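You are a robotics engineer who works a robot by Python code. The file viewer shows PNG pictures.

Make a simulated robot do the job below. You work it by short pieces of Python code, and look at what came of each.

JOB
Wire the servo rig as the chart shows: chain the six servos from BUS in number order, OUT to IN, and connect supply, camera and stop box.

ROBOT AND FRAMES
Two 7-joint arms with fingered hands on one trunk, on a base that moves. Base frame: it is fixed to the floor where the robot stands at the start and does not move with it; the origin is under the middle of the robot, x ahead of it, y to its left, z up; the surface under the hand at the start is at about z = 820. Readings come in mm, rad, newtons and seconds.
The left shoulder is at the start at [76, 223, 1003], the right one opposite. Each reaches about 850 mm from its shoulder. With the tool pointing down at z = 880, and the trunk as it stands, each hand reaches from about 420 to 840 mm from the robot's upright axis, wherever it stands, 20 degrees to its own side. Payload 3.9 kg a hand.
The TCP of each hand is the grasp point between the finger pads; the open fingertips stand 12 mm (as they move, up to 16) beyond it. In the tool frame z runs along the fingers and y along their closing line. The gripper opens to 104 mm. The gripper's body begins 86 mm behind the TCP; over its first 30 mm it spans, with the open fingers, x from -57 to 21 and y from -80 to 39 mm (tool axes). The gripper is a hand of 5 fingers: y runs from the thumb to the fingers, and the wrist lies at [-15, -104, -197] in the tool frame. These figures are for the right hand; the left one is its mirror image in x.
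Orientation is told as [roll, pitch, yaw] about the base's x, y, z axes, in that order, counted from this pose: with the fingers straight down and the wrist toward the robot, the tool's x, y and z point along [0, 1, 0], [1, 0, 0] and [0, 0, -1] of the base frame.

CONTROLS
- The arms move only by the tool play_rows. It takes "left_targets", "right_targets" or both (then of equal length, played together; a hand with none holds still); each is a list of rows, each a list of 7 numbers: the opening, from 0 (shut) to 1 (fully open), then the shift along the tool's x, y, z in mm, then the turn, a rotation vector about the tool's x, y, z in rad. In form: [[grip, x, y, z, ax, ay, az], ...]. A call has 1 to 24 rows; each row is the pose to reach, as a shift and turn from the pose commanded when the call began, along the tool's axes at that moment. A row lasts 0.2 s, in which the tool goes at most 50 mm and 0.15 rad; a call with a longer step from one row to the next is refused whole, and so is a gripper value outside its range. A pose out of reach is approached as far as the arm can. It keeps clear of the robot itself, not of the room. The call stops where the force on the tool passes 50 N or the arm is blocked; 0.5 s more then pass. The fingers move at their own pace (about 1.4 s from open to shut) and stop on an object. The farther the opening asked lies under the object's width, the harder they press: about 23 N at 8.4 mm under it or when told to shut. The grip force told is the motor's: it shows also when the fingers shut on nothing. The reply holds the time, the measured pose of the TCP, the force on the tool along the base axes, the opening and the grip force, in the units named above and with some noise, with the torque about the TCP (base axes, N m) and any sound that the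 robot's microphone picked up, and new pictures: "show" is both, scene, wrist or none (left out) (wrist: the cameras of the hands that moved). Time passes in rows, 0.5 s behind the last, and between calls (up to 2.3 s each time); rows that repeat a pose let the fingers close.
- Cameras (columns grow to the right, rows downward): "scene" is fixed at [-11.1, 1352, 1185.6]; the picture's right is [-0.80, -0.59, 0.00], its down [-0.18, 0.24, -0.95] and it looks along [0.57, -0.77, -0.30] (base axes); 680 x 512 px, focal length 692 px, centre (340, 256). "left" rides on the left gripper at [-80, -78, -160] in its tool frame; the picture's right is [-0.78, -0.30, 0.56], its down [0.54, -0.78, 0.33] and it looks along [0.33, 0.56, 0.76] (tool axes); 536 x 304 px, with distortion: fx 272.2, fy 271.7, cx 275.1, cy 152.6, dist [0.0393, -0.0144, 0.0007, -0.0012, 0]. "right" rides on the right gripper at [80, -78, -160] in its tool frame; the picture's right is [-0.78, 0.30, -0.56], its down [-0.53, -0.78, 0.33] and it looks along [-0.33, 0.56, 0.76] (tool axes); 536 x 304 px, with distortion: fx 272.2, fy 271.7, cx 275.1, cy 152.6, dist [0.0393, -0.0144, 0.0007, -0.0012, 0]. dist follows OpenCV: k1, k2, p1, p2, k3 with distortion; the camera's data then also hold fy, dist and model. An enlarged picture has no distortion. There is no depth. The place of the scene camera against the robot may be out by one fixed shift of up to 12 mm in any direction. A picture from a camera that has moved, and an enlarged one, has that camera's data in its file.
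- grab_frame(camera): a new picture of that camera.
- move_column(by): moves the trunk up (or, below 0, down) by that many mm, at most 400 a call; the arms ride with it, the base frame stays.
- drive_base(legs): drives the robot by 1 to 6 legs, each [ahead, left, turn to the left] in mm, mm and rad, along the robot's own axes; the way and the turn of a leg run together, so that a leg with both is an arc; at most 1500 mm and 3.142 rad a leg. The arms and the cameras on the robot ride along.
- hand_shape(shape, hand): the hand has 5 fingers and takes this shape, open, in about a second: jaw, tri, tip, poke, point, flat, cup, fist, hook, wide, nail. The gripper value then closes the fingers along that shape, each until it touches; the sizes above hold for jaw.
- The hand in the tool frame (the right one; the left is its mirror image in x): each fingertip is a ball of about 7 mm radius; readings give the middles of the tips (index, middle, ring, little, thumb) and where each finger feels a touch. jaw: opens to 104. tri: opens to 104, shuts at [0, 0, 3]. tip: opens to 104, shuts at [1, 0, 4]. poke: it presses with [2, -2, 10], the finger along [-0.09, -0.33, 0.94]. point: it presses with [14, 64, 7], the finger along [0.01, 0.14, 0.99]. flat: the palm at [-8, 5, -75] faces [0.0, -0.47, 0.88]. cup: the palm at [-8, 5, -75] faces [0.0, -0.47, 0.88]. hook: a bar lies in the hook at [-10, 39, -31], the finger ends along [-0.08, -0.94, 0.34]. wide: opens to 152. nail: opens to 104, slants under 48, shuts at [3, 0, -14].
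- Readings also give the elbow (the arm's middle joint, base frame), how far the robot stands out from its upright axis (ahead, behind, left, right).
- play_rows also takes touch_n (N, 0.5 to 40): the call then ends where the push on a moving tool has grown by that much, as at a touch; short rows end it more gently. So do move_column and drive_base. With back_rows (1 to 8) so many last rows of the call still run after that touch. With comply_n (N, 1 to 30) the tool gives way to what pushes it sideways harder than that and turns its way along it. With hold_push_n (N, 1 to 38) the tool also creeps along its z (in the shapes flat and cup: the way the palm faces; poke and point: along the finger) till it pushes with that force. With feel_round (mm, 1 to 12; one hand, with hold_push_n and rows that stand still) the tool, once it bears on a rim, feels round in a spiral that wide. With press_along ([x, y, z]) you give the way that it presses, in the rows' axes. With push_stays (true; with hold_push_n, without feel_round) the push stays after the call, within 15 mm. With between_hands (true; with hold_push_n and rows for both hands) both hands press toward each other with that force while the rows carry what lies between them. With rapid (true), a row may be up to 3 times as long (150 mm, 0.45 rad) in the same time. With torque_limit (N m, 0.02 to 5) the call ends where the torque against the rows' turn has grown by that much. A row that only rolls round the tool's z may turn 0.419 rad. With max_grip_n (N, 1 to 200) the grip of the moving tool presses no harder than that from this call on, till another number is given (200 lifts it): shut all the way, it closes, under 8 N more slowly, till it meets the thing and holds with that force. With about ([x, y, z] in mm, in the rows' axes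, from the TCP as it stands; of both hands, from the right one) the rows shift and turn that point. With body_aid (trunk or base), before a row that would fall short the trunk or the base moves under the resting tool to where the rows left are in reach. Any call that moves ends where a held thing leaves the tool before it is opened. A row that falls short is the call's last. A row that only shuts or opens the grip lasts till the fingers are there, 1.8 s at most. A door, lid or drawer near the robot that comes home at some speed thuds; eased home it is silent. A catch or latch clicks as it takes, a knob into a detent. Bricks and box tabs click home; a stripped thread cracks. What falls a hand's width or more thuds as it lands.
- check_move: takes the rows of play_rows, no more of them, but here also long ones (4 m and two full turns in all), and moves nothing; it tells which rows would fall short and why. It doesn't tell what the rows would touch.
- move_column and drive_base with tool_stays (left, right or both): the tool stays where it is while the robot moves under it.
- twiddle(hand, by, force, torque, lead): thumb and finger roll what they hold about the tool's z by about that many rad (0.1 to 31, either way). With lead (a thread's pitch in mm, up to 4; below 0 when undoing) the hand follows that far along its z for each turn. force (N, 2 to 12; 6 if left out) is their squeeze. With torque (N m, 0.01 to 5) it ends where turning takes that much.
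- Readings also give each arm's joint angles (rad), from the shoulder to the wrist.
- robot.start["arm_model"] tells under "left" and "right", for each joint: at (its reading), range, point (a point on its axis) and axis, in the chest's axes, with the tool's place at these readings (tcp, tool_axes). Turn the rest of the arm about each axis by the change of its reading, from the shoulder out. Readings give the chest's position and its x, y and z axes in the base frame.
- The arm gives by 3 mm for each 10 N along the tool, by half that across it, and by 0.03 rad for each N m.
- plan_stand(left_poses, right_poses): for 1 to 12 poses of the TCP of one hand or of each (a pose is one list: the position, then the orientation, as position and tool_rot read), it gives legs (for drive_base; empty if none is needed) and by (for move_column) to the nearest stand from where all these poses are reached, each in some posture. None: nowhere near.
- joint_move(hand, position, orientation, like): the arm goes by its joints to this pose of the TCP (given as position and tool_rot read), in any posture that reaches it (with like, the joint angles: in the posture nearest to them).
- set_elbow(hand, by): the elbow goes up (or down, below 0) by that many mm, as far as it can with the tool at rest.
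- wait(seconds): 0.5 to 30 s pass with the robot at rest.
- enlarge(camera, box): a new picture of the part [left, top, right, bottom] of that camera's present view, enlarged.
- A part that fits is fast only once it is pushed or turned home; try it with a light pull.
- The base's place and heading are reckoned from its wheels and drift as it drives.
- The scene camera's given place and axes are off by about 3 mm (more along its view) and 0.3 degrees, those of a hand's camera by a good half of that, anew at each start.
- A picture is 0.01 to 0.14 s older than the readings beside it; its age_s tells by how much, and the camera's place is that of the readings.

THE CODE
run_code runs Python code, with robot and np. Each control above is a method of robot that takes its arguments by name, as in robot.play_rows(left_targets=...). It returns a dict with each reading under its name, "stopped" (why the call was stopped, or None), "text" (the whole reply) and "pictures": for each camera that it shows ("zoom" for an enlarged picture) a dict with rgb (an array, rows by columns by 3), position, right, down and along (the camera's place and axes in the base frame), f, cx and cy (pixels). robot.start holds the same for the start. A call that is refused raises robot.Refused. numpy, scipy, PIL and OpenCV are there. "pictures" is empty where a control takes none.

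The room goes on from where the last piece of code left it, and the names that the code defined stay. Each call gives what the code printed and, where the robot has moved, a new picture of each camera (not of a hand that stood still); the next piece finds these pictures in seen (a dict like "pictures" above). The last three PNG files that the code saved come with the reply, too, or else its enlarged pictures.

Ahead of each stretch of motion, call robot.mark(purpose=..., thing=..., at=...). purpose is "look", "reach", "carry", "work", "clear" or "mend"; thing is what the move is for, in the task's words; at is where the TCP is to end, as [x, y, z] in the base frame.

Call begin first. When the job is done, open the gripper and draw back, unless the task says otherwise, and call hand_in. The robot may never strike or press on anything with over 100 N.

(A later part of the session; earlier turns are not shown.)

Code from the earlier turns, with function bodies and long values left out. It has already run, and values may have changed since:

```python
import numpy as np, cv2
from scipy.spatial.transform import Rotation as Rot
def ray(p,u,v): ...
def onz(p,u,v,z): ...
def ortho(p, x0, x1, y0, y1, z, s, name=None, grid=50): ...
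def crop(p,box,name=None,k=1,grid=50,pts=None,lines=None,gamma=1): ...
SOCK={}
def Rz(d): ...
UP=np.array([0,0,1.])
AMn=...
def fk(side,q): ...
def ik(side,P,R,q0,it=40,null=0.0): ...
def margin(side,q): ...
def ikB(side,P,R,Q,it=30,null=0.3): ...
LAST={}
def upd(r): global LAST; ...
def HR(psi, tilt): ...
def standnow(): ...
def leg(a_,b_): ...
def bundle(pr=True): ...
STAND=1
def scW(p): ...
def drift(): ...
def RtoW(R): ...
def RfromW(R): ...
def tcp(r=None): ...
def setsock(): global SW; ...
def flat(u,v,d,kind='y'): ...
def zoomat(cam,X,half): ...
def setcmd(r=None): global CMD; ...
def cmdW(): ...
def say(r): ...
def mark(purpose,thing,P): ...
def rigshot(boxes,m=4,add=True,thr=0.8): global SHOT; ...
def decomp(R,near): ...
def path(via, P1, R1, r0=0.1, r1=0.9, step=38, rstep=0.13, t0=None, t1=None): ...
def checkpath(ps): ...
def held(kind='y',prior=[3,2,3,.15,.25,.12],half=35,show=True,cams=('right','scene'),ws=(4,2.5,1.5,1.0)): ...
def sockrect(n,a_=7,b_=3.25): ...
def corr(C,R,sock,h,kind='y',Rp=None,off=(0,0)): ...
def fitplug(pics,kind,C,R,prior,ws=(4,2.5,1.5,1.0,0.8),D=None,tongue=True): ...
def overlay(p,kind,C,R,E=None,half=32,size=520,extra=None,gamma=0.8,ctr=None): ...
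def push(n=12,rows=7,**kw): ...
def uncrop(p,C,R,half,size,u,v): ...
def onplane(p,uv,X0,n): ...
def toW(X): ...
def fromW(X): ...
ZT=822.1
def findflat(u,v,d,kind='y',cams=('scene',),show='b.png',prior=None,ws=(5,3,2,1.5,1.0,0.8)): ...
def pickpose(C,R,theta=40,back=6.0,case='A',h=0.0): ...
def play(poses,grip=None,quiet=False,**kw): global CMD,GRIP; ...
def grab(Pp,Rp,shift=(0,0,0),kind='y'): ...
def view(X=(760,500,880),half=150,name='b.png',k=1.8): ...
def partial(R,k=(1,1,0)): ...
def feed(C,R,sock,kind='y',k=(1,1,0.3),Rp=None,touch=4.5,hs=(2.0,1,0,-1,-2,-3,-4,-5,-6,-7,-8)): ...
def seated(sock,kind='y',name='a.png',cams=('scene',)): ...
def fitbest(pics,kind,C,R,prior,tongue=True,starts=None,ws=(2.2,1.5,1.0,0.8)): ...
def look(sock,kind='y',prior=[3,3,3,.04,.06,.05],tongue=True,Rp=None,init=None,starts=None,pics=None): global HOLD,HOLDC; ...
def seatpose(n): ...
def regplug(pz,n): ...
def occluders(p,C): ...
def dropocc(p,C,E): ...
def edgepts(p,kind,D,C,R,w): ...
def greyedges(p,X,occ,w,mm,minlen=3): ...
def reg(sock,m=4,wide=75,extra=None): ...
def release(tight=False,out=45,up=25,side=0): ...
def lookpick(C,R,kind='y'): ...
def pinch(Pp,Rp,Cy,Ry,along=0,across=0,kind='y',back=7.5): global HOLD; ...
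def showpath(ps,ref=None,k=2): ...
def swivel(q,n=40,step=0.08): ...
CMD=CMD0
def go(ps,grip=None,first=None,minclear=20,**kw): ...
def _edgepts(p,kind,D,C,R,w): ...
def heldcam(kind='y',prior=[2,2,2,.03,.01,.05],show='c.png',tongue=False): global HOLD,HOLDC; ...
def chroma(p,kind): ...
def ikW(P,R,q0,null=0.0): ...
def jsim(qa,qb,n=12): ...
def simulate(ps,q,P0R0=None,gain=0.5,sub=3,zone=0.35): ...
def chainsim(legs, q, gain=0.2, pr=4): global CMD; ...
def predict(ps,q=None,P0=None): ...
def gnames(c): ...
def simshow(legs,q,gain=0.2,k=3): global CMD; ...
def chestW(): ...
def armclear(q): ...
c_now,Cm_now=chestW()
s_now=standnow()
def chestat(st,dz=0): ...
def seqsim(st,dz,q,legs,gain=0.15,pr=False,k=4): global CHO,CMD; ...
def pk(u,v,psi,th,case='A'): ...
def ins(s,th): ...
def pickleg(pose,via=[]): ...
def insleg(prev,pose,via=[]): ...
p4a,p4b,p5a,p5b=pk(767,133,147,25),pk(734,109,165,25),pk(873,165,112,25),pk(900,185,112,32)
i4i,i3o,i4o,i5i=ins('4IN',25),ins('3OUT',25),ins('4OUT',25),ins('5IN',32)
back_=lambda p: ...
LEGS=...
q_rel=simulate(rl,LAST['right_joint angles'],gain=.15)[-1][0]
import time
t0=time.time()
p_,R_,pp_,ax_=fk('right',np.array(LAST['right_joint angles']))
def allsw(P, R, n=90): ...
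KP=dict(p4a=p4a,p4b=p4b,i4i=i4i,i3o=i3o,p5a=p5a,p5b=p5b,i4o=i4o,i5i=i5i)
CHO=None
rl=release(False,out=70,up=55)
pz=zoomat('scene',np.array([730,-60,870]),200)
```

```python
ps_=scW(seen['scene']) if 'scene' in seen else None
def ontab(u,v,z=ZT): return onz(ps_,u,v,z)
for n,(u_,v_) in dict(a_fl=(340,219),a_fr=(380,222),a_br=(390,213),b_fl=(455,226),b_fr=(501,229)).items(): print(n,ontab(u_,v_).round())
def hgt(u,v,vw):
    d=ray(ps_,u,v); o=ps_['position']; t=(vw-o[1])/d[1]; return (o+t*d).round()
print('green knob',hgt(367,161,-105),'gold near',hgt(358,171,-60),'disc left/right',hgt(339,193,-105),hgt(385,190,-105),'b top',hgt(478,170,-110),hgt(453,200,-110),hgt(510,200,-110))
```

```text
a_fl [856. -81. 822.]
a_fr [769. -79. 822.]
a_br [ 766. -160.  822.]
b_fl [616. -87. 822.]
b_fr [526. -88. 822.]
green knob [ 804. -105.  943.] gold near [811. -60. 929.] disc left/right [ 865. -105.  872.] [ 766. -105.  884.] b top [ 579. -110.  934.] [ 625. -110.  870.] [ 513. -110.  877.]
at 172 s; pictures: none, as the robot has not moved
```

```python
CYL=[(812,-120,60,897),(811,-72,14,930),(807,-120,25,943),(571,-128,62,930),(850,260,22,897)]
def armclear(q,parts=False):
    c,Cm=chestW(); pp=fk('right',q)[2]@Cm.T+c; t=np.linspace(0,1,12)[:,None]
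    X=np.vstack([pp[1]+(pp[3]-pp[1])*t,pp[3]+(pp[5]-pp[3])*t,pp[6:7]])
    tab=np.hypot(np.maximum(425-X[:,0],0),np.maximum(X[:,2]-822,0))-58
    rig=np.hypot(np.maximum(715-X[:,0],0),np.maximum(X[:,2]-900,0))-55+np.where((X[:,1]>200)&(X[:,1]<760),0,999)
    chart=np.minimum(937+(X[:,2]-884)*0.168+np.where((X[:,1]>215)&(X[:,1]<750),0,999),977)-X[:,0]-52
    pins=min((np.hypot(np.maximum(np.hypot(X[:,0]-a,X[:,1]-b)-r_,0),np.maximum(X[:,2]-h_,0))-55).min() for a,b,r_,h_ in CYL)
    o=(tab.min(),rig.min(),chart.min(),pins)
    return o if parts else min(o)
for st in ((86,280,35),(86,340,35),(86,400,35),(75,340,28),(85,330,45)):
    CHO=chestat(st); print(st)
    for n,(P_,R_) in KP.items():
        o=[x for x in allsw(P_,R_) if x[2]>0.05 and x[3]>15 and x[0][0]>0.3]; o.sort(key=lambda x:x[1][2])
        print('  ',n,len(o),[(round(float(x[0][0]),1),int(x[1][2]),int(x[3]),round(float(x[2]),2)) for x in o[::max(1,len(o)//3)]], '' if not o else (o[len(o)//2][0],o[len(o)//2][1].round()))
CHO=None
```

```text
(86, 280, 35)
   p4a 10 [(1.8, 999, 15, 0.59), (2.1, 1014, 27, 0.5), (2.3, 1021, 32, 0.46), (2.4, 1031, 34, 0.24)] (array([ 2.17,  1.42, -1.98,  1.16,  2.37, -1.27, -0.64]), array([ 508.,  -93., 1016.]))
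   p4b 11 [(1.8, 1000, 15, 0.44), (2.1, 1013, 27, 0.47), (2.2, 1019, 28, 0.43), (2.3, 1028, 28, 0.37)] (array([ 2.15,  1.38, -1.99,  1.08,  2.43, -1.52, -0.92]), array([ 515.,  -85., 1019.]))
   i4i 8 [(2.0, 1007, 22, 0.26), (2.2, 1016, 31, 0.26), (2.3, 1022, 37, 0.26), (2.3, 1025, 39, 0.26)] (array([ 2.27,  1.4 , -2.12,  2.25,  0.38, -0.74,  0.07]), array([ 509.,  -91., 1023.]))
   i3o 23 [(1.5, 899, 19, 0.63), (1.7, 969, 67, 0.71), (1.9, 1020, 67, 0.7), (2.3, 1140, 67, 0.12)] (array([ 1.84,  0.31, -1.66,  1.37,  0.41, -0.98,  0.13]), array([ 580.,  248., 1007.]))
   p5a 10 [(1.9, 1008, 23, 0.82), (2.1, 1021, 34, 0.63), (2.2, 1026, 39, 0.53), (2.4, 1051, 57, 0.14)] (array([ 2.15,  1.32, -2.02,  1.12,  2.16, -0.86, -0.04]), array([ 529.,  -68., 1025.]))
   p5b 18 [(1.2, 897, 17, 0.58), (1.2, 909, 18, 0.66), (2.0, 1015, 37, 0.49)] (array([ 1.89,  1.19, -1.75,  0.87,  2.31, -0.95, -0.16]), array([ 554.,  -33., 1008.]))
   i4o 12 [(1.7, 998, 16, 0.24), (2.0, 1002, 20, 0.24), (2.3, 1006, 24, 0.24)] (array([ 2.13,  1.53, -1.95,  2.27,  0.45, -0.69, -0.07]), array([ 484., -116., 1004.]))
   i5i 22 [(1.4, 906, 26, 0.74), (1.8, 999, 68, 0.74), (2.1, 1083, 68, 0.56), (2.5, 1175, 68, 0.07)] (array([ 1.9 ,  0.68, -1.67,  1.77,  0.55, -0.99,  0.13]), array([ 600.,  127., 1022.]))
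(86, 340, 35)
   p4a 18 [(1.5, 991, 16, 0.55), (1.7, 998, 21, 0.57), (2.2, 1014, 33, 0.47)] (array([ 2.04,  1.47, -1.82,  1.03,  2.35, -1.41, -0.75]), array([ 498.,  -43., 1008.]))
   p4b 19 [(1.5, 989, 17, 0.29), (1.7, 996, 21, 0.31), (2.1, 1014, 28, 0.36), (2.5, 1037, 28, 0.07)] (array([ 2.  ,  1.42, -1.79,  0.94,  2.36, -1.66, -1.02]), array([ 508.,  -33., 1009.]))
   i4i 24 [(2.7, 975, 24, 0.12), (2.1, 993, 35, 0.24), (1.4, 1008, 45, 0.24)] (array([ 1.74,  1.63, -1.56,  2.28,  0.51, -0.61, -0.16]), array([ 457.,  -76., 1000.]))
   i3o 21 [(1.5, 903, 23, 0.83), (1.8, 1005, 67, 0.9), (2.1, 1079, 67, 0.54)] (array([ 1.84,  0.49, -1.66,  1.61,  0.38, -1.03,  0.15]), array([ 596.,  249., 1008.]))
   p5a 27 [(1.0, 897, 17, 0.56), (1.5, 986, 22, 0.89), (1.9, 1007, 37, 0.73)] (array([ 1.71,  1.39, -1.42,  1.02,  2.04, -1.03, -0.14]), array([517., -23., 996.]))
   p5b 40 [(1.2, 903, 23, 0.43), (1.2, 928, 48, 0.64), (1.7, 987, 47, 0.7), (2.2, 1038, 52, 0.08)] (array([ 1.34,  1.15, -0.64,  0.73,  1.74, -1.27, -0.19]), array([551.,  30., 949.]))
   i4o 25 [(2.8, 926, 30, 0.1), (2.2, 980, 40, 0.24), (1.4, 1019, 60, 0.24), (0.9, 1053, 67, 0.24)] (array([ 1.76,  1.73, -1.58,  2.27,  0.59, -0.53, -0.26]), array([ 429.,  -93., 1001.]))
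   i5i 21 [(1.4, 903, 23, 0.58), (1.8, 989, 68, 0.58), (2.2, 1074, 68, 0.56)] (array([ 1.83,  0.87, -1.58,  1.93,  0.54, -1.  ,  0.05]), array([ 593.,  127., 1005.]))
(86, 400, 35)
   p4a 41 [(0.9, 910, 30, 0.05), (0.9, 953, 34, 0.28), (1.6, 995, 34, 0.42), (2.4, 1023, 34, 0.21)] (array([ 1.28,  1.44, -0.86,  0.83,  2.16, -1.62, -0.83]), array([500.,  19., 983.]))
   p4b 20 [(1.3, 976, 28, 0.1), (1.7, 995, 28, 0.16), (2.1, 1014, 28, 0.22), (2.3, 1025, 28, 0.24)] (array([ 1.82,  1.41, -1.55,  0.71,  2.28, -1.83, -1.16]), array([ 512.,   31., 1002.]))
   i4i 25 [(2.7, 910, 34, 0.25), (2.1, 976, 67, 0.25), (1.5, 1024, 67, 0.25), (1.1, 1062, 67, 0.25)] (array([ 1.75,  1.82, -1.58,  2.26,  0.71, -0.44, -0.39]), array([ 402.,  -46., 1004.]))
   i3o 20 [(1.4, 899, 19, 0.7), (1.8, 998, 67, 0.7), (1.9, 1016, 67, 0.7), (2.2, 1093, 67, 0.45)] (array([ 1.84,  0.68, -1.65,  1.81,  0.37, -1.05,  0.15]), array([ 600.,  249., 1006.]))
   p5a 40 [(1.1, 896, 16, 0.38), (1.0, 941, 58, 0.66), (1.7, 997, 59, 0.73), (2.4, 1037, 59, 0.11)] (array([ 1.26,  1.36, -0.74,  0.85,  1.89, -1.22, -0.27]), array([515.,  37., 970.]))
   p5b 35 [(1.4, 943, 52, 0.44), (1.4, 954, 52, 0.44), (1.7, 985, 52, 0.44), (2.0, 1013, 52, 0.19)] (array([ 1.45,  1.12, -0.55,  0.47,  1.64, -1.4 , -0.39]), array([558.,  98., 962.]))
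   i4o 25 [(2.6, 903, 36, 0.28), (2.0, 983, 67, 0.28), (1.6, 1023, 67, 0.28), (1.2, 1066, 67, 0.28)] (array([ 1.7 ,  1.91, -1.54,  2.24,  0.86, -0.35, -0.56]), array([ 376.,  -56., 1010.]))
   i5i 23 [(1.2, 900, 20, 0.45), (1.7, 982, 68, 0.45), (2.1, 1054, 68, 0.45), (2.5, 1120, 68, 0.18)] (array([ 1.82,  1.06, -1.57,  2.06,  0.57, -0.95,  0.01]), array([ 574.,  127., 1003.]))
(75, 340, 28)
   p4a 21 [(1.2, 896, 16, 0.06), (1.7, 987, 17, 0.51), (2.0, 1020, 34, 0.4)] (array([ 1.77,  1.21, -1.47,  0.87,  2.27, -1.47, -0.75]), array([498., -32., 997.]))
   p4b 19 [(1.6, 976, 17, 0.21), (1.7, 989, 23, 0.26), (2.0, 1021, 28, 0.35), (2.2, 1050, 28, 0.08)] (array([ 1.9 ,  1.16, -1.72,  0.75,  2.39, -1.69, -1.06]), array([ 508.,  -19., 1011.]))
   i4i 22 [(0.8, 901, 21, 0.35), (1.3, 970, 22, 0.35), (1.9, 1006, 45, 0.35), (2.4, 1033, 65, 0.34)] (array([ 1.76,  1.4 , -1.56,  2.16,  0.53, -0.62, -0.19]), array([456., -76., 996.]))
   i3o 22 [(1.4, 895, 15, 0.63), (1.7, 967, 67, 0.71), (1.9, 1038, 67, 0.69), (2.3, 1151, 67, 0.1)] (array([ 1.83,  0.31, -1.65,  1.43,  0.41, -0.93,  0.1 ]), array([ 562.,  248., 1006.]))
   p5a 39 [(1.3, 895, 15, 0.42), (1.3, 926, 34, 0.66), (1.7, 988, 32, 0.8)] (array([ 1.38,  1.01, -0.6 ,  0.83,  1.52, -1.29, -0.14]), array([521.,  12., 939.]))
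   p5b 38 [(1.6, 956, 52, 0.35), (1.6, 962, 52, 0.35), (1.7, 985, 52, 0.35), (1.9, 1006, 52, 0.29)] (array([ 1.6 ,  0.83, -0.62,  0.38,  1.51, -1.32, -0.34]), array([552.,  70., 968.]))
   i4o 25 [(0.5, 914, 29, 0.35), (1.1, 979, 37, 0.35), (1.8, 998, 47, 0.35), (2.4, 1017, 57, 0.31)] (array([ 1.5 ,  1.49, -1.3 ,  2.17,  0.62, -0.56, -0.31]), array([431., -95., 991.]))
   i5i 21 [(1.4, 905, 25, 0.74), (1.8, 1001, 68, 0.74), (2.1, 1081, 68, 0.58)] (array([ 1.82,  0.68, -1.57,  1.78,  0.57, -0.93, -0.  ]), array([ 567.,  127., 1004.]))
(85, 330, 45)
   p4a 19 [(2.0, 989, 16, 0.53), (1.7, 1008, 30, 0.51), (1.2, 1033, 34, 0.35), (0.8, 1061, 34, 0.16)] (array([ 1.52,  1.74, -1.34,  1.1 ,  2.39, -1.41, -0.78]), array([ 498.,  -37., 1014.]))
   p4b 19 [(2.1, 991, 20, 0.29), (1.7, 1005, 28, 0.33), (1.2, 1026, 28, 0.38), (0.8, 1049, 28, 0.24)] (array([ 1.58,  1.7 , -1.37,  1.02,  2.36, -1.67, -1.03]), array([ 508.,  -29., 1009.]))
   i4i 28 [(2.6, 899, 19, 0.16), (1.9, 987, 40, 0.16), (1.4, 1039, 67, 0.16), (0.7, 1146, 67, 0.16)] (array([ 1.76,  1.92, -1.59,  2.35,  0.53, -0.57, -0.18]), array([ 446.,  -71., 1005.]))
   i3o 23 [(1.4, 902, 22, 0.75), (1.8, 997, 67, 0.75), (2.0, 1042, 67, 0.7), (2.3, 1132, 67, 0.2)] (array([ 1.85,  0.73, -1.67,  1.76,  0.36, -1.1 ,  0.18]), array([ 620.,  252., 1009.]))
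   p5a 29 [(0.4, 898, 18, 0.58), (2.3, 987, 24, 0.6), (1.6, 1005, 37, 0.74), (0.7, 1045, 59, 0.44)] (array([ 1.8 ,  1.66, -1.54,  1.11,  2.09, -1.02, -0.16]), array([ 517.,  -21., 1001.]))
   p5b 39 [(0.8, 899, 19, 0.51), (0.7, 959, 36, 0.8), (1.8, 998, 50, 0.58)] (array([ 1.18,  1.5 , -0.88,  0.86,  2.19, -1.1 , -0.24]), array([548.,  13., 988.]))
   i4o 26 [(2.4, 912, 33, 0.17), (1.8, 1000, 60, 0.17), (1.5, 1038, 67, 0.17), (0.9, 1127, 67, 0.17)] (array([ 1.72,  2.02, -1.57,  2.34,  0.6 , -0.47, -0.27]), array([ 416.,  -85., 1012.]))
   i5i 25 [(1.2, 908, 28, 0.46), (1.7, 982, 68, 0.46), (2.0, 1029, 68, 0.46), (2.5, 1124, 68, 0.1)] (array([ 1.82,  1.12, -1.56,  2.06,  0.53, -1.05,  0.07]), array([ 609.,  127., 1002.]))
at 172 s; pictures: none, as the robot has not moved
```

```python
q_=np.array(LAST['right_joint angles'])
def swto(q,z):
    best=None
    for sg,L in swivel2(q).items():
        for qq,e,err in L:
            if err>1 or margin('right',qq).min()<0.03: break
            if best is None or abs(e[2]-z)<best[0]-1: best=(abs(e[2]-z),qq,e)
            if e[2]<min(z,elb(q)[2])-15: break
    return best[1]
def elb(q): c,Cm=chestW(); return Cm@fk('right',q)[2][3]+c
def swivel2(q,n=40,step=0.08):
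    c,Cm=chestW(); P_,R_,_,_=fk('right',q); res_={}
    for sg in (1,-1):
        qq=np.array(q); prev=None; L=[]
        for i in range(n):
            p,r_,pp,ax=fk('right',qq); J=np.vstack([np.cross(ax,p-pp).T/300,ax.T]); v=np.linalg.svd(J)[2][-1]
            v=v*np.sign(v@prev) if prev is not None else v*sg*np.sign(v[0]); prev=v
            qq,e,pp=ik('right',P_,R_,qq+step*v,it=5); L.append((qq.copy(),Cm@pp[3]+c,e))
        res_[sg]=L
    return res_
st=(80,380,32)
for g_ in (0,0.3):
    o=seqsim(st,0,q_,[([[700,170,975]],p4a[0]+UP*110,p4a[1],dict(r0=.02,r1=.95))],gain=g_,pr=True,k=2); print(o)
```

```text
leg 13
   [670. 170. 958.] [176. -48.] [-0.52  1.15  1.42  2.21  1.57 -1.27 -1.01] [352. -77. 914.] 60 0.3
   [689. 170. 972.] [171. -35.] [-0.53  1.34  1.44  2.01  1.65 -1.4  -0.84] [395. -70. 959.] 67 0.51
   [705. 170. 975.] [166. -22.] [-0.56  1.48  1.41  1.8   1.74 -1.48 -0.73] [423. -58. 990.] 63 0.53
   [720. 166. 974.] [161.  -9.] [-0.58  1.58  1.38  1.58  1.86 -1.54 -0.66] [ 444.  -45. 1012.] 67 0.47
   [735. 159. 971.] [156.   4.] [-0.63  1.67  1.35  1.34  1.98 -1.59 -0.62] [ 462.  -30. 1030.] 76 0.42
   [753. 147. 964.] [151.  16.] [-0.7   1.76  1.31  1.06  2.14 -1.64 -0.62] [ 481.  -12. 1043.] 86 0.36
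   [776. 127. 945.] [147.  25.] [-0.83  1.87  1.27  0.72  2.3  -1.71 -0.73] [ 506.   16. 1050.] 97 0.29
[(60, np.float64(0.29), 0, array([-0.83,  1.87,  1.27,  0.72,  2.3 , -1.71, -0.73]), array([ 506.,   16., 1050.]))]
leg 13
   [670. 170. 958.] [176. -48.] [-0.52  1.15  1.42  2.21  1.57 -1.27 -1.01] [352. -77. 914.] 60 0.3
   [689. 170. 972.] [171. -35.] [-0.53  1.34  1.44  2.01  1.65 -1.4  -0.84] [395. -70. 959.] 67 0.51
   [705. 170. 975.] [166. -22.] [-0.56  1.48  1.41  1.8   1.74 -1.48 -0.73] [423. -58. 990.] 63 0.53
   [720. 166. 974.] [161.  -9.] [-0.58  1.58  1.38  1.58  1.86 -1.54 -0.66] [ 444.  -45. 1012.] 67 0.47
   [735. 159. 971.] [156.   4.] [-0.63  1.67  1.35  1.34  1.98 -1.59 -0.62] [ 462.  -30. 1030.] 76 0.42
   [753. 147. 964.] [151.  16.] [-0.7   1.76  1.31  1.06  2.14 -1.64 -0.62] [ 481.  -12. 1043.] 86 0.36
   [776. 127. 945.] [147.  25.] [-0.83  1.87  1.27  0.72  2.3  -1.71 -0.73] [ 506.   16. 1050.] 97 0.29
[(60, np.float64(0.29), 0, array([-0.83,  1.87,  1.27,  0.72,  2.3 , -1.71, -0.73]), array([ 506.,   16., 1050.]))]
at 172 s; pictures: none, as the robot has not moved
```

```python
first=([[700,170,975],p4a[0]+UP*90],p4a[0],p4a[1],dict(r0=.02,r1=.6))
LEGS=[first,insleg(p4a,i4i),pickleg(p4b,back_(i4i)),insleg(p4b,i3o,[[700,400,960]]),pickleg(p5a,back_(i3o)+[[690,400,970],[760,190,950]]),insleg(p5a,i4o,[[760,190,940]]),pickleg(p5b,back_(i4o)+[[740,200,945]]),insleg(p5b,i5i,[[740,200,950],[700,400,960]])]
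for st in ((80,380,32),(86,380,40),(86,420,40),(86,400,50),(86,330,45)):
  for g_ in (0,0.3):
    o=seqsim(st,0,q_,LEGS,gain=g_); print(st,g_,[(x[0],float(x[1]),x[2],int(x[4][2])) for x in o])
```

```text
(80, 380, 32) 0 [(35, 0.09, 0, 1017), (46, 0.14, 0, 985), (29, 0.06, 0, 1018), (41, 0.0, 41, 1050), (61, 0.0, 69, 1026), (43, 0.0, 69, 959), (44, 0.0, 98, 1033), (55, 0.0, 98, 1185)]
(80, 380, 32) 0.3 [(35, 0.12, 0, 1019), (46, 0.19, 0, 982), (29, 0.14, 0, 1025), (41, 0.0, 49, 1063), (57, 0.0, 81, 1029), (40, 0.0, 81, 937), (52, 0.0, 107, 1020), (81, 0.16, 107, 1086)]
(86, 380, 40) 0 [(21, 0.21, 0, 996), (42, 0.13, 0, 932), (29, 0.1, 0, 1002), (41, 0.01, 0, 1043), (46, 0.04, 0, 1003), (46, 0.15, 0, 917), (44, 0.0, 12, 1010), (45, 0.07, 12, 1047)]
(86, 380, 40) 0.3 [(21, 0.21, 0, 996), (42, 0.13, 0, 928), (29, 0.1, 0, 1002), (41, 0.1, 0, 1064), (41, 0.06, 0, 1005), (14, 0.15, 0, 880), (14, 0.1, 0, 1016), (39, 0.2, 0, 1070)]
(86, 420, 40) 0 [(19, 0.1, 0, 999), (41, 0.17, 0, 907), (29, 0.0, 0, 1005), (41, 0.0, 7, 1036), (65, 0.04, 7, 1005), (31, 0.16, 7, 886), (35, 0.0, 41, 1014), (44, 0.0, 41, 1022)]
(86, 420, 40) 0.3 [(19, 0.11, 0, 999), (35, 0.17, 0, 901), (29, 0.0, 0, 1006), (41, 0.02, 0, 1060), (59, 0.16, 0, 1006), (-10, 0.21, 0, 835), (-4, 0.0, 4, 1010), (51, 0.08, 4, 1065)]
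(86, 400, 50) 0 [(8, 0.0, 0, 964), (-3, 0.13, 0, 850), (2, 0.0, 0, 984), (41, 0.0, 11, 1026), (56, 0.04, 11, 964), (-24, 0.18, 11, 818), (-16, 0.12, 11, 997), (51, 0.12, 11, 1010)]
(86, 400, 50) 0.3 [(8, 0.0, 0, 967), (-3, 0.13, 0, 850), (2, 0.0, 0, 981), (41, 0.0, 0, 1038), (37, 0.13, 0, 948), (-39, 0.17, 0, 789), (-37, 0.1, 0, 993), (43, 0.11, 0, 1010)]
(86, 330, 45) 0 [(6, 0.2, 0, 973), (11, 0.08, 0, 930), (10, 0.08, 0, 982), (18, 0.02, 0, 1047), (14, 0.05, 0, 990), (13, 0.09, 0, 915), (10, 0.05, 0, 1005), (12, 0.08, 0, 1038)]
(86, 330, 45) 0.3 [(7, 0.2, 0, 975), (12, 0.08, 0, 935), (11, 0.08, 0, 983), (19, 0.07, 0, 1059), (8, 0.05, 0, 984), (8, 0.09, 0, 888), (6, 0.05, 0, 1007), (8, 0.23, 0, 1060)]
at 172 s; pictures: none, as the robot has not moved
```

```python
LEGS2=[pickleg(p4a)]+LEGS[1:]
for st in ((80,380,32),(75,360,28),(86,380,38),(86,410,35),(60,380,22)):
  CHO=chestat(st); Ph=p4a[0]+UP*100
  o=[x for x in allsw(Ph,p4a[1]) if x[2]>0.1 and x[0][0]>1.0]; CHO=None
  for zt in (1020,1050):
    x=min(o,key=lambda x:abs(x[1][2]-zt)); print(st,x[0],x[1].round())
    for g_ in (0,0.3):
      oo=seqsim(st,0,x[0],LEGS2,gain=g_); print('    ',g_,[(y[0],float(y[1]),y[2],int(y[4][2])) for y in oo])
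```

```text
(80, 380, 32) [ 1.93  1.29 -1.26  0.74  2.05 -1.78 -0.68] [ 512.   18. 1020.]
     0 [(35, 0.27, 0, 992), (43, 0.21, 0, 1002), (29, 0.08, 0, 991), (41, 0.11, 0, 978), (47, 0.41, 0, 974), (52, 0.22, 0, 1010), (52, 0.17, 0, 978), (52, 0.33, 0, 954)]
     0.3 [(35, 0.27, 0, 992), (44, 0.21, 0, 1002), (29, 0.08, 0, 992), (41, 0.11, 0, 984), (48, 0.43, 0, 977), (53, 0.22, 0, 1008), (52, 0.17, 0, 980), (52, 0.33, 0, 961)]
(80, 380, 32) [ 2.35  1.28 -1.98  0.74  2.35 -1.68 -0.75] [ 504.   13. 1051.]
     0 [(35, 0.37, 0, 1021), (46, 0.21, 0, 982), (29, 0.18, 0, 1022), (41, 0.2, 0, 1074), (59, 0.53, 0, 1016), (62, 0.22, 0, 964), (52, 0.17, 0, 1005), (52, 0.33, 0, 1064)]
     0.3 [(35, 0.37, 0, 1021), (46, 0.21, 0, 982), (29, 0.18, 0, 1023), (41, 0.21, 0, 1076), (59, 0.52, 0, 1017), (62, 0.22, 0, 963), (52, 0.17, 0, 1005), (52, 0.33, 0, 1066)]
(75, 360, 28) [ 1.9   1.14 -1.21  0.71  2.03 -1.75 -0.65] [ 510.    5. 1021.]
     0 [(25, 0.3, 0, 984), (33, 0.26, 0, 991), (29, 0.1, 0, 987), (41, 0.13, 0, 981), (38, 0.42, 0, 962), (42, 0.26, 0, 997), (44, 0.03, 0, 992), (41, 0.13, 0, 941)]
     0.3 [(25, 0.3, 0, 984), (33, 0.26, 0, 991), (29, 0.11, 0, 988), (41, 0.14, 0, 988), (39, 0.44, 0, 966), (44, 0.26, 0, 997), (47, 0.03, 0, 993), (43, 0.13, 0, 949)]
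(75, 360, 28) [ 2.19  1.15 -1.83  0.71  2.36 -1.64 -0.73] [ 502.    0. 1053.]
     0 [(35, 0.4, 0, 1017), (46, 0.26, 0, 1010), (29, 0.2, 0, 1019), (41, 0.24, 0, 1064), (55, 0.63, 0, 1008), (61, 0.26, 0, 1001), (52, 0.03, 0, 997), (52, 0.13, 0, 1048)]
     0.3 [(35, 0.4, 0, 1017), (46, 0.26, 0, 1010), (29, 0.2, 0, 1019), (41, 0.24, 0, 1066), (56, 0.62, 0, 1009), (61, 0.26, 0, 1001), (52, 0.03, 0, 997), (52, 0.13, 0, 1051)]
(86, 380, 38) [ 2.4   1.48 -1.8   0.85  2.15 -1.75 -0.68] [ 510.   12. 1023.]
     0 [(35, 0.3, 0, 1003), (44, 0.14, 0, 944), (29, 0.13, 0, 1007), (41, 0.14, 0, 1049), (48, 0.48, 0, 1007), (47, 0.16, 0, 930), (46, 0.11, 0, 1007), (47, 0.24, 0, 1041)]
     0.3 [(35, 0.3, 0, 1003), (44, 0.14, 0, 944), (29, 0.13, 0, 1007), (41, 0.14, 0, 1051), (48, 0.48, 0, 1007), (47, 0.16, 0, 929), (45, 0.11, 0, 1008), (46, 0.24, 0, 1042)]
(86, 380, 38) [ 2.62  1.47 -2.08  0.85  2.19 -1.73 -0.69] [ 508.   11. 1029.]
     0 [(35, 0.31, 0, 1004), (29, 0.14, 0, 909), (29, 0.14, 0, 1013), (41, 0.16, 0, 1084), (41, 0.34, 0, 1013), (15, 0.16, 0, 884), (15, 0.11, 0, 1018), (41, 0.17, 0, 1076)]
     0.3 [(35, 0.31, 0, 1004), (36, 0.14, 0, 916), (29, 0.14, 0, 1011), (41, 0.15, 0, 1075), (43, 0.42, 0, 1011), (27, 0.16, 0, 898), (27, 0.11, 0, 1014), (43, 0.24, 0, 1059)]
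(86, 410, 35) [ 1.98  1.38 -1.28  0.69  2.02 -1.85 -0.74] [ 516.   46. 1020.]
     0 [(35, 0.21, 0, 997), (46, 0.18, 0, 995), (29, 0.01, 0, 994), (41, 0.04, 0, 970), (59, 0.4, 0, 986), (67, 0.21, 0, 1001), (52, 0.15, 0, 983), (52, 0.25, 0, 966)]
     0.3 [(35, 0.21, 0, 997), (46, 0.18, 0, 994), (29, 0.01, 0, 995), (41, 0.04, 0, 976), (59, 0.42, 0, 988), (67, 0.21, 0, 997), (52, 0.15, 0, 985), (52, 0.25, 0, 972)]
(86, 410, 35) [ 2.53  1.37 -2.13  0.69  2.31 -1.75 -0.81] [ 508.   42. 1047.]
     0 [(35, 0.29, 0, 1018), (36, 0.18, 0, 910), (29, 0.11, 0, 1022), (41, 0.13, 0, 1085), (59, 0.33, 0, 1020), (20, 0.21, 0, 881), (22, 0.15, 0, 1010), (52, 0.14, 0, 1079)]
     0.3 [(35, 0.29, 0, 1018), (42, 0.18, 0, 917), (29, 0.1, 0, 1020), (41, 0.13, 0, 1076), (59, 0.41, 0, 1017), (33, 0.21, 0, 897), (35, 0.15, 0, 1007), (52, 0.25, 0, 1058)]
Traceback (most recent call last):
  File "code114", line 7, in <module>
    x=min(o,key=lambda x:abs(x[1][2]-zt)); print(st,x[0],x[1].round())
ValueError: min() iterable argument is empty
at 172 s; pictures: none, as the robot has not moved
```

```python
st=(80,370,31)
for via,h_,kw in (([[700,170,945]],70,dict(r0=.02,r1=.9)),([[720,165,945]],80,dict(r0=.02,r1=.95)),([[740,160,950]],90,dict(r0=.2,r1=.98)),([[700,170,955]],90,dict(r0=.02,r1=.9))):
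  for g_ in (0,0.3):
    o=seqsim(st,0,q_,[(via,p4a[0]+UP*h_,p4a[1],kw)],gain=g_,pr=(g_==0),k=2); print(via,h_,o)
```

```text
leg 13
   [668. 160. 945.] [175. -48.] [-0.53  1.15  1.38  2.23  1.54 -1.23 -0.99] [343. -92. 914.] 65 0.28
   [690. 169. 945.] [170. -35.] [-0.55  1.34  1.35  2.05  1.61 -1.31 -0.8 ] [387. -85. 958.] 65 0.46
   [706. 170. 945.] [165. -21.] [-0.57  1.47  1.32  1.85  1.73 -1.37 -0.7 ] [416. -74. 988.] 60 0.58
   [721. 168. 942.] [160.  -8.] [-0.6   1.58  1.28  1.63  1.86 -1.42 -0.64] [ 438.  -61. 1010.] 64 0.55
   [736. 162. 935.] [155.   5.] [-0.65  1.67  1.24  1.39  2.03 -1.46 -0.61] [ 456.  -46. 1027.] 70 0.5
   [753. 151. 924.] [150.  19.] [-0.75  1.76  1.2   1.12  2.23 -1.51 -0.63] [ 476.  -28. 1038.] 75 0.41
   [776. 127. 905.] [147.  25.] [-0.88  1.86  1.17  0.81  2.39 -1.59 -0.76] [ 499.   -4. 1042.] 78 0.28
[[700, 170, 945]] 70 [(60, np.float64(0.28), 0, array([-0.88,  1.86,  1.17,  0.81,  2.39, -1.59, -0.76]), array([ 499.,   -4., 1042.]))]
[[700, 170, 945]] 70 [(60, np.float64(0.28), 0, array([-0.87,  1.86,  1.17,  0.81,  2.39, -1.59, -0.76]), array([ 499.,   -4., 1042.]))]
leg 13
   [669. 157. 945.] [175. -48.] [-0.53  1.15  1.38  2.22  1.54 -1.23 -1.  ] [342. -92. 913.] 65 0.29
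   [693. 163. 945.] [171. -35.] [-0.55  1.33  1.35  2.04  1.61 -1.3  -0.83] [385. -86. 956.] 65 0.48
   [711. 165. 945.] [166. -23.] [-0.57  1.47  1.32  1.84  1.72 -1.37 -0.73] [415. -74. 987.] 60 0.58
   [726. 165. 945.] [161. -10.] [-0.6   1.58  1.29  1.62  1.86 -1.42 -0.67] [ 438.  -60. 1011.] 64 0.55
   [740. 160. 940.] [156.   3.] [-0.65  1.68  1.25  1.38  2.01 -1.47 -0.64] [ 458.  -45. 1029.] 71 0.51
   [756. 149. 931.] [151.  16.] [-0.73  1.76  1.21  1.12  2.2  -1.52 -0.65] [ 477.  -27. 1040.] 79 0.42
   [776. 127. 915.] [147.  25.] [-0.86  1.86  1.18  0.8   2.38 -1.61 -0.75] [ 500.   -2. 1044.] 83 0.29
[[720, 165, 945]] 80 [(60, np.float64(0.29), 0, array([-0.86,  1.86,  1.18,  0.8 ,  2.38, -1.61, -0.75]), array([ 500.,   -2., 1044.]))]
[[720, 165, 945]] 80 [(60, np.float64(0.29), 0, array([-0.86,  1.86,  1.18,  0.8 ,  2.38, -1.61, -0.75]), array([ 500.,   -2., 1045.]))]
leg 13
   [674. 155. 947.] [176. -53.] [-0.52  1.11  1.36  2.23  1.53 -1.18 -1.09] [334. -91. 904.] 64 0.28
   [708. 159. 950.] [173. -42.] [-0.53  1.31  1.33  2.04  1.58 -1.24 -0.94] [380. -87. 949.] 63 0.48
   [724. 160. 950.] [168. -28.] [-0.55  1.46  1.31  1.83  1.69 -1.33 -0.81] [414. -75. 985.] 59 0.6
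   [737. 160. 950.] [163. -14.] [-0.58  1.59  1.28  1.61  1.83 -1.4  -0.73] [ 439.  -59. 1013.] 65 0.57
   [749. 158. 948.] [157.  -0.] [-0.62  1.69  1.24  1.37  1.99 -1.46 -0.68] [ 460.  -42. 1033.] 75 0.53
   [761. 147. 940.] [152.  13.] [-0.7   1.78  1.21  1.11  2.17 -1.53 -0.68] [ 479.  -24. 1045.] 83 0.45
   [776. 127. 925.] [147.  25.] [-0.84  1.87  1.18  0.79  2.37 -1.63 -0.74] [ 501.    0. 1048.] 87 0.31
[[740, 160, 950]] 90 [(59, np.float64(0.28), 0, array([-0.84,  1.87,  1.18,  0.79,  2.37, -1.63, -0.74]), array([ 501.,    0., 1048.]))]
[[740, 160, 950]] 90 [(59, np.float64(0.28), 0, array([-0.84,  1.87,  1.18,  0.79,  2.37, -1.63, -0.74]), array([ 501.,    0., 1048.]))]
leg 13
   [667. 159. 950.] [175. -48.] [-0.53  1.16  1.39  2.23  1.55 -1.24 -0.98] [345. -92. 916.] 65 0.29
   [688. 168. 954.] [170. -35.] [-0.55  1.35  1.37  2.04  1.62 -1.33 -0.8 ] [390. -85. 961.] 66 0.47
   [704. 170. 955.] [165. -21.] [-0.57  1.49  1.34  1.84  1.73 -1.4  -0.69] [418. -72. 991.] 62 0.58
   [719. 168. 953.] [160.  -8.] [-0.6   1.59  1.31  1.62  1.87 -1.45 -0.63] [ 440.  -59. 1014.] 65 0.55
   [734. 162. 949.] [155.   5.] [-0.65  1.68  1.27  1.38  2.02 -1.5  -0.6 ] [ 458.  -44. 1030.] 72 0.51
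   [752. 152. 941.] [150.  18.] [-0.73  1.77  1.23  1.1   2.21 -1.55 -0.61] [ 478.  -26. 1042.] 80 0.42
   [776. 127. 925.] [147.  25.] [-0.85  1.87  1.21  0.79  2.36 -1.63 -0.74] [ 502.    0. 1047.] 86 0.3
[[700, 170, 955]] 90 [(62, np.float64(0.29), 0, array([-0.85,  1.87,  1.21,  0.79,  2.36, -1.63, -0.74]), array([ 502.,    0., 1047.]))]
[[700, 170, 955]] 90 [(62, np.float64(0.29), 0, array([-0.85,  1.87,  1.21,  0.79,  2.36, -1.63, -0.74]), array([ 502.,    0., 1047.]))]
at 172 s; pictures: none, as the robot has not moved
```

```python
CHO=chestat(st)
Ph=p4a[0]+UP*80
o=[x for x in allsw(Ph,p4a[1]) if x[2]>0.1 and x[0][0]>1.0]; x=min(o,key=lambda x:abs(x[1][2]-1028)); qh=x[0]; print(qh,x[1].round())
print('direct'); jsim(q_,qh,n=10)
qm=np.array([-0.56,1.44,1.34,1.9,1.69,-1.37,-0.73]); print('from high'); jsim(qm,qh,n=10)
CHO=None
print(leg(standnow(),st))
```

```text
[ 2.    1.29 -1.49  0.8   2.19 -1.67 -0.69] [ 504.   -1. 1023.]
direct
0.0 tcp [654. 150. 945.] off line 0 elbow [319. -91. 891.] cam [473.  85. 981.] clear 66
0.1 tcp [674. 172. 914.] off line 37 elbow [353. -74. 873.] cam [505.  94. 973.] clear 29
0.2 tcp [691. 201. 890.] off line 74 elbow [388. -56. 865.] cam [539. 109. 969.] clear -1
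0.3 tcp [703. 230. 872.] off line 107 elbow [421. -38. 867.] cam [571. 125. 971.] clear -13
0.4 tcp [714. 252. 861.] off line 132 elbow [451. -21. 879.] cam [603. 141. 977.] clear -1
0.5 tcp [725. 263. 856.] off line 144 elbow [476.  -8. 897.] cam [633. 153. 989.] clear 17
0.6 tcp [736. 261. 857.] off line 143 elbow [495.   2. 921.] cam [ 660.  158. 1004.] clear 33
0.7 tcp [749. 245. 864.] off line 127 elbow [507.   7. 948.] cam [ 685.  153. 1023.] clear 35
0.8 tcp [761. 216. 876.] off line 96 elbow [512.   9. 975.] cam [ 706.  135. 1045.] clear 43
0.9 tcp [771. 176. 894.] off line 53 elbow [ 511.    6. 1000.] cam [ 721.  106. 1069.] clear 55
1.0 tcp [776. 127. 915.] off line 0 elbow [ 504.   -1. 1023.] cam [ 729.   64. 1094.] clear 66
from high
0.0 tcp [702. 167. 949.] off line 0 elbow [409. -77. 981.] cam [ 547.  126. 1062.] clear 61
0.1 tcp [710. 156. 929.] off line 16 elbow [414. -73. 969.] cam [ 568.  113. 1056.] clear 48
0.2 tcp [717. 151. 909.] off line 31 elbow [422. -68. 959.] cam [ 590.  103. 1049.] clear 35
0.3 tcp [723. 152. 891.] off line 44 elbow [433. -60. 952.] cam [ 611.   97. 1041.] clear 23
0.4 tcp [729. 156. 877.] off line 56 elbow [446. -50. 948.] cam [ 633.   94. 1035.] clear 15
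0.5 tcp [736. 162. 868.] off line 64 elbow [460. -40. 949.] cam [ 655.   94. 1032.] clear 12
0.6 tcp [744. 166. 864.] off line 67 elbow [473. -29. 955.] cam [ 675.   95. 1033.] clear 15
0.7 tcp [752. 166. 867.] off line 64 elbow [486. -19. 966.] cam [ 694.   94. 1039.] clear 23
0.8 tcp [760. 161. 876.] off line 52 elbow [496. -10. 981.] cam [ 710.   90. 1051.] clear 34
0.9 tcp [769. 148. 892.] off line 31 elbow [ 502.   -4. 1001.] cam [ 722.   81. 1069.] clear 48
1.0 tcp [776. 127. 915.] off line 0 elbow [ 504.   -1. 1023.] cam [ 729.   64. 1094.] clear 66
[-273.6443582423472, -410.10992024335155, -0.06988208148289189]
at 172 s; pictures: none, as the robot has not moved
```

```python
st=(80,370,31)
Pc,Rc=cmdW()
for tgt,hd_,tl in (((660,690,1000),172,-25),((650,690,1010),168,-15),((665,670,1020),172,-30)):
    ps=path([],np.array(tgt,float),HR(hd_,tl),r0=.05,r1=.95); o,cl,mg=predict(ps); qm=o[-1][0]; print(tgt,len(ps),cl,qm,o[-1][1].round())
    CHO=chestat(st); Ph=p4a[0]+[-5,5,135]
    o=[x for x in allsw(Ph,p4a[1]) if x[2]>0.1 and x[0][0]>1.0]; x=min(o,key=lambda x:abs(x[1][2]-1040)); qh=x[0]; print(qh,x[1].round())
    jsim(qm,qh,n=6); CHO=None
```

```text
(660, 690, 1000) 5 39.19926442695697 [-0.51  1.39  1.55  1.99  1.8  -1.59 -0.64] [436. 434. 970.]
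[ 2.08  1.24 -1.37  0.76  2.07 -1.79 -0.6 ] [ 511.   10. 1037.]
0.0 tcp [ 639.  155. 1002.] off line 0 elbow [397. -82. 972.] cam [ 485.  108. 1113.] clear 70
0.17 tcp [665. 146. 974.] off line 22 elbow [414. -71. 950.] cam [ 534.   86. 1106.] clear 45
0.33 tcp [690. 152. 947.] off line 42 elbow [438. -53. 939.] cam [ 586.   78. 1094.] clear 22
0.5 tcp [714. 166. 929.] off line 59 elbow [466. -32. 942.] cam [ 635.   82. 1086.] clear 16
0.67 tcp [736. 176. 925.] off line 65 elbow [492. -12. 961.] cam [ 678.   90. 1091.] clear 27
0.83 tcp [756. 168. 939.] off line 48 elbow [509.   4. 995.] cam [ 709.   90. 1112.] clear 51
1.0 tcp [771. 132. 970.] off line 0 elbow [ 511.   10. 1037.] cam [ 724.   69. 1149.] clear 84
(650, 690, 1010) 6 39.760900408896845 [-0.51  1.46  1.57  1.9   1.87 -1.68 -0.5 ] [449. 441. 986.]
[ 2.08  1.24 -1.37  0.76  2.07 -1.79 -0.6 ] [ 511.   10. 1037.]
0.0 tcp [ 629.  156. 1012.] off line 0 elbow [411. -77. 988.] cam [ 493.  114. 1146.] clear 66
0.17 tcp [655. 139. 988.] off line 20 elbow [419. -70. 968.] cam [ 540.   85. 1136.] clear 49
0.33 tcp [681. 138. 960.] off line 36 elbow [438. -56. 953.] cam [ 589.   68. 1118.] clear 28
0.5 tcp [706. 150. 939.] off line 49 elbow [463. -37. 951.] cam [ 637.   68. 1102.] clear 18
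0.67 tcp [730. 162. 931.] off line 55 elbow [488. -17. 965.] cam [ 679.   77. 1099.] clear 26
0.83 tcp [753. 160. 941.] off line 42 elbow [506.   1. 995.] cam [ 710.   82. 1114.] clear 50
1.0 tcp [771. 132. 970.] off line 0 elbow [ 511.   10. 1037.] cam [ 724.   69. 1149.] clear 84
(665, 670, 1020) 5 37.692715290973524 [-0.49  1.38  1.61  1.98  1.77 -1.62 -0.71] [433. 433. 967.]
[ 2.08  1.24 -1.37  0.76  2.07 -1.79 -0.6 ] [ 511.   10. 1037.]
0.0 tcp [ 642.  135. 1022.] off line 0 elbow [394. -83. 969.] cam [ 480.   90. 1120.] clear 71
0.17 tcp [669. 130. 988.] off line 22 elbow [413. -71. 948.] cam [ 529.   71. 1111.] clear 46
0.33 tcp [694. 142. 957.] off line 42 elbow [439. -53. 937.] cam [ 582.   66. 1098.] clear 22
0.5 tcp [717. 161. 937.] off line 58 elbow [467. -31. 941.] cam [ 632.   74. 1090.] clear 16
0.67 tcp [737. 174. 931.] off line 64 elbow [493. -11. 961.] cam [ 676.   86. 1094.] clear 27
0.83 tcp [757. 167. 942.] off line 47 elbow [509.   4. 995.] cam [ 708.   89. 1114.] clear 51
1.0 tcp [771. 132. 970.] off line 0 elbow [ 511.   10. 1037.] cam [ 724.   69. 1149.] clear 84
at 172 s; pictures: none, as the robot has not moved
```

```python
ps=path([],np.array([650,690,1010.]),HR(168,-15),r0=.05,r1=.95); o,cl,mg=predict(ps); qm=o[-1][0]
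for Ph,Rh_ in (((690,150,1000),HR(160,-5)),((710,145,1000),HR(157,3))):
    CHO=chestat(st); Ph=np.array(Ph,float)
    o=[x for x in allsw(Ph,Rh_) if x[2]>0.1 and x[0][0]>1.0]; print([(x[0][0].round(2),int(x[1][2])) for x in sorted(o,key=lambda x:x[0][0])][::2])
    x=min(o,key=lambda x:abs(x[0][0]-1.9)); qh=x[0]; print(qh,x[1].round())
    jsim(qm,qh,n=6); CHO=None
    for g_ in (0,.3):
        oo=seqsim(st,0,qh,LEGS2,gain=g_); print('    ',g_,[(y[0],float(y[1]),y[2],int(y[4][2])) for y in oo])
```

```text
[(np.float64(1.07), 976), (np.float64(1.1), 991), (np.float64(1.28), 1005), (np.float64(1.31), 1006), (np.float64(1.39), 1008), (np.float64(1.43), 1008), (np.float64(1.99), 1013), (np.float64(2.04), 1013), (np.float64(2.08), 1013), (np.float64(2.13), 1014), (np.float64(2.59), 1016), (np.float64(2.61), 1016), (np.float64(2.64), 1016), (np.float64(2.7), 1016), (np.float64(2.85), 1017)]
[ 1.84  1.55 -0.94  1.59  1.9  -1.65 -0.56] [ 440.  -59. 1013.]
0.0 tcp [ 629.  156. 1012.] off line 0 elbow [411. -77. 988.] cam [ 493.  114. 1146.] clear 66
0.17 tcp [ 641.  166. 1006.] off line 11 elbow [423. -69. 985.] cam [ 511.  117. 1144.] clear 56
0.33 tcp [ 652.  174. 1004.] off line 20 elbow [434. -63. 987.] cam [ 527.  121. 1145.] clear 52
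0.5 tcp [ 662.  177. 1003.] off line 24 elbow [441. -58. 994.] cam [ 541.  124. 1147.] clear 52
0.67 tcp [ 672.  174. 1004.] off line 22 elbow [ 444.  -56. 1002.] cam [ 554.  124. 1150.] clear 55
0.83 tcp [ 682.  164. 1003.] off line 13 elbow [ 443.  -57. 1009.] cam [ 565.  119. 1153.] clear 60
1.0 tcp [ 690.  150. 1000.] off line 0 elbow [ 440.  -59. 1013.] cam [ 575.  109. 1152.] clear 64
     0 [(25, 0.32, 0, 979), (32, 0.22, 0, 1002), (29, 0.07, 0, 980), (39, 0.09, 0, 954), (37, 0.3, 0, 950), (39, 0.22, 0, 1018), (42, 0.18, 0, 966), (36, 0.36, 0, 916)]
     0.3 [(25, 0.32, 0, 980), (32, 0.22, 0, 1002), (29, 0.07, 0, 981), (40, 0.1, 0, 960), (38, 0.33, 0, 956), (41, 0.22, 0, 1015), (44, 0.18, 0, 969), (42, 0.36, 0, 925)]
[(np.float64(1.37), 984), (np.float64(1.4), 987), (np.float64(1.45), 992), (np.float64(1.49), 996), (np.float64(1.86), 1014), (np.float64(2.04), 1019), (np.float64(2.06), 1020), (np.float64(2.08), 1020), (np.float64(2.1), 1021), (np.float64(2.56), 1032), (np.float64(2.6), 1033), (np.float64(2.62), 1033), (np.float64(2.67), 1034)]
[ 1.86  1.46 -0.96  1.39  1.9  -1.73 -0.54] [ 464.  -41. 1014.]
0.0 tcp [ 629.  156. 1012.] off line 0 elbow [411. -77. 988.] cam [ 493.  114. 1146.] clear 66
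0.17 tcp [ 644.  157. 1003.] off line 7 elbow [422. -70. 980.] cam [ 517.  108. 1143.] clear 55
0.33 tcp [659. 160. 997.] off line 14 elbow [434. -62. 977.] cam [ 541.  106. 1143.] clear 47
0.5 tcp [673. 163. 993.] off line 18 elbow [446. -54. 980.] cam [ 563.  107. 1144.] clear 42
0.67 tcp [687. 164. 993.] off line 19 elbow [456. -47. 989.] cam [ 583.  109. 1149.] clear 43
0.83 tcp [699. 158. 995.] off line 13 elbow [ 462.  -43. 1001.] cam [ 600.  108. 1156.] clear 49
1.0 tcp [ 710.  145. 1000.] off line 0 elbow [ 464.  -41. 1014.] cam [ 614.  101. 1164.] clear 59
     0 [(25, 0.29, 0, 980), (32, 0.22, 0, 1002), (29, 0.07, 0, 980), (40, 0.09, 0, 954), (37, 0.31, 0, 951), (39, 0.22, 0, 1018), (42, 0.18, 0, 967), (37, 0.36, 0, 917)]
     0.3 [(25, 0.29, 0, 980), (32, 0.22, 0, 1002), (29, 0.07, 0, 982), (40, 0.1, 0, 962), (38, 0.34, 0, 957), (42, 0.22, 0, 1015), (45, 0.18, 0, 969), (42, 0.36, 0, 927)]
at 172 s; pictures: none, as the robot has not moved
```

```python
mark('reach','fourth yellow cable',p4a[0])
r=go(ps)
if r is not None and r['stopped'] is None:
    lg=leg(standnow(),st); print(lg)
    r=upd(robot.drive_base(legs=[lg])); print(r['stopped'],standnow()); 
    DGUESS=drift().copy(); STAND+=1; setcmd(); say(r)
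```

```text
rows 6 arm clearance 40 joint margin 0.26 lowest elbow 907 end q [-0.51  1.46  1.57  1.9   1.87 -1.68 -0.5 ] [449. 441. 986.]
t 173.5 stop: None | W [ 650.65  690.65 1010.3 ] err [0.65 0.65 0.3 ] [-0.21  0.38 -0.17] F [0.38 0.71 0.  ] w 24.0 g 0.0 q [-0.485, 1.464, 1.543, 1.894, 1.871, -1.682, -0.501] elb [451. 447. 986.]
    right joints allow a turn about the tool's z of : [1.571, -0.873]
    stops so far : 2
[-273.58416724494276, -410.18980212122824, -0.06988208148289189]
None (np.float64(82.51974323892159), np.float64(367.64850329599113), np.float64(30.70676486907786))
t 176.6 stop: None | W [ 629.3   154.41 1010.1 ] err [0. 0. 0.] [0. 0. 0.] F [-0.47  1.03  0.4 ] w 24.0 g 0.0 q [-0.483, 1.461, 1.543, 1.899, 1.871, -1.681, -0.503] elb [411. -80. 990.]
    stops so far : 2
at 177 s; pictures: scene, right, left
```

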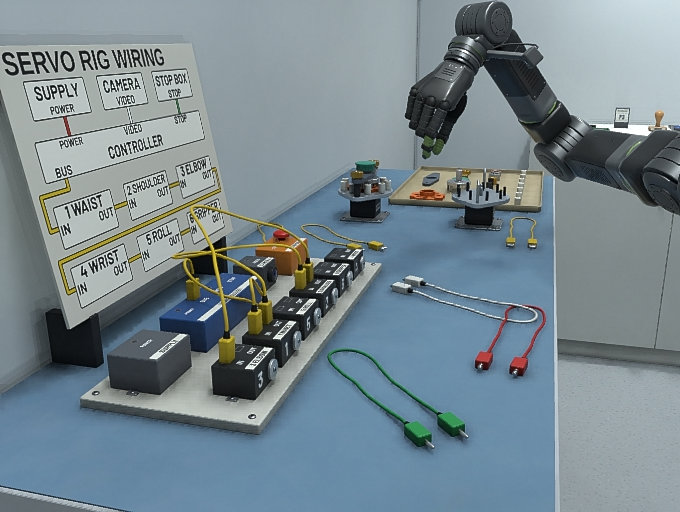

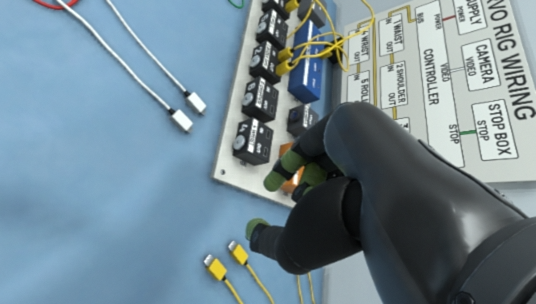

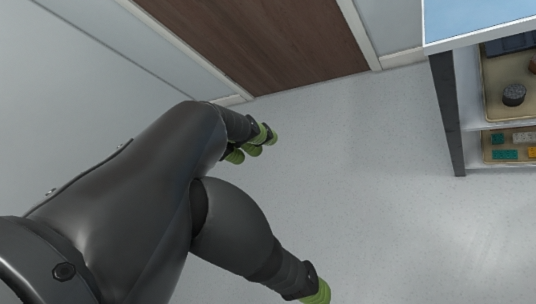

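```python
M=rigshot([[215,85,345,175],[230,10,350,100]],m=14,add=False)
for m_ in M: print(m_[0],np.round(m_[3],2) if np.ndim(m_[3])==0 else '',m_[4])
```

```text
21 matches; mean offset [-0.18 -8.95  0.  ]
s6OUT  [-0.44 -8.36  0.  ]
t6OUT  [-0.49 -8.54  0.  ]
s4IN  [-0.52 -8.29  0.  ]
t4IN  [-0.62 -8.33  0.  ]
s4OUT  [-0.6  -8.26  0.  ]
t4OUT  [-0.71 -8.24  0.  ]
tCAM  [ 0.36 -8.65  0.  ]
l4  [-0.71 -8.29  0.  ]
s5IN  [ 0.03 -9.87  0.  ]
t5IN  [  0.01 -10.14   0.  ]
s5OUT  [-0.05 -9.49  0.  ]
t5OUT  [-0.08 -9.79  0.  ]
t2IN  [-0.36 -9.37  0.  ]
t2OUT  [-0.34 -9.08  0.  ]
s6IN  [-0.42 -8.47  0.  ]
t6IN  [-0.41 -8.67  0.  ]
sVID  [ 0.55 -9.4   0.  ]
tVID  [ 0.41 -9.41  0.  ]
sSTP  [ 0.44 -9.12  0.  ]
tSTP  [ 0.4  -9.06  0.  ]
l2  [-0.32 -9.2   0.  ]
at 177 s; pictures: 589_zoom.png, 590_zoom.png
```

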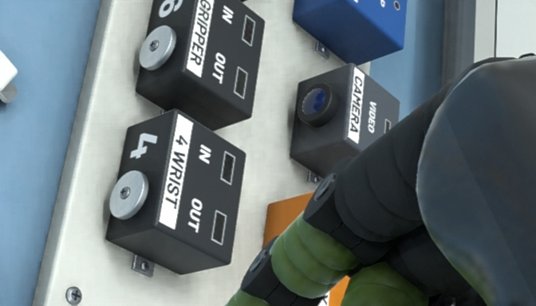

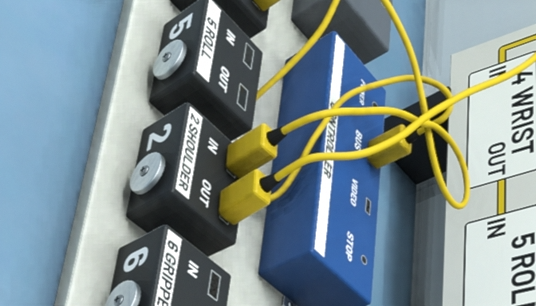

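```python
S_old={k:v.copy() for k,v in SOCK.items()}
M=rigshot([[215,85,345,175],[230,10,350,100]],m=14)
BO=bundle(); setsock(); setcmd()
print({k:(SOCK[k]-S_old[k]).round(2) for k in ('3IN','4OUT','SUP','SBX')}); print(tcp()[0])
Ca,Ra=findflat(767,133,147,'y',cams=('scene','right'),show='a.png')
Cb,Rb=findflat(733.7,109,147,'y',cams=('scene','right'),show='b.png')
pz=zoomat('scene',np.array([820,100,830]),130); ortho(pz,690,980,-90,260,ZT+4,2.4,'c.png',grid=50)
```

```text
21 matches; mean offset [-0.18 -8.95  0.  ]
cost 33.64311635236885 n 333
scene [ 7.25 -4.13 -4.99  3.1  -4.7  -0.78] left [-0.22 -0.23  0.55  2.34 -0.54 -1.23] right [ 0.62  0.6  -0.05  1.46  0.31  2.7 ]
drift [[ -4.82 -13.86  -8.96]
 [ -5.9   -5.07  -4.08]] z [867.7  873.38] shots [[-0.16  0.34 -0.32  1.17 -0.61 -0.67]
 [ 0.2  -1.4   0.17 -0.28 -2.16  0.89]
 [-0.08  0.09  0.19  0.27  0.67  1.21]
 [ 0.07 -0.02 -0.07 -0.66  1.82 -1.72]]
s3IN [751.64 682.69 867.7 ]
s4OUT [751.6  277.15 867.7 ]
sSUP [862.15 677.61 873.38]
sSBX [861.68 304.13 873.38]
{'screwFR': 834.7, '4IN': 867.7, '4OUT': 867.7, 'STOPB': 873.4, 'h4': 850.7, 'y6boot': 828.8, 'y6top': 833.1, 'y6btop': 833.1, 'st1': 826.7, 'st2': 826.7, 'w1': 828.2, 'w2': 828.2, 'y2a': 828.7, 'y2b': 828.7, 'h2': 850.6, 'h6': 850.7, '2IN': 867.7}
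{'3IN': array([ 0.53, -1.76,  0.63]), '4OUT': array([ 0.04, -0.52,  0.63]), 'SUP': array([ 0.37, -1.88,  0.7 ]), 'SBX': array([-0.15, -0.76,  0.7 ])}
[ 631.63  161.6  1010.1 ]
plug [767.76 131.48 827.77] 147.6 [31, 76, 12, 31] (0.09, 0.77)
plug [733.42 109.48 827.89] 147.2 [60, 78, 13, 33] (0.06, 0.89)
at 177 s; pictures: a.png, b.png, c.png
```

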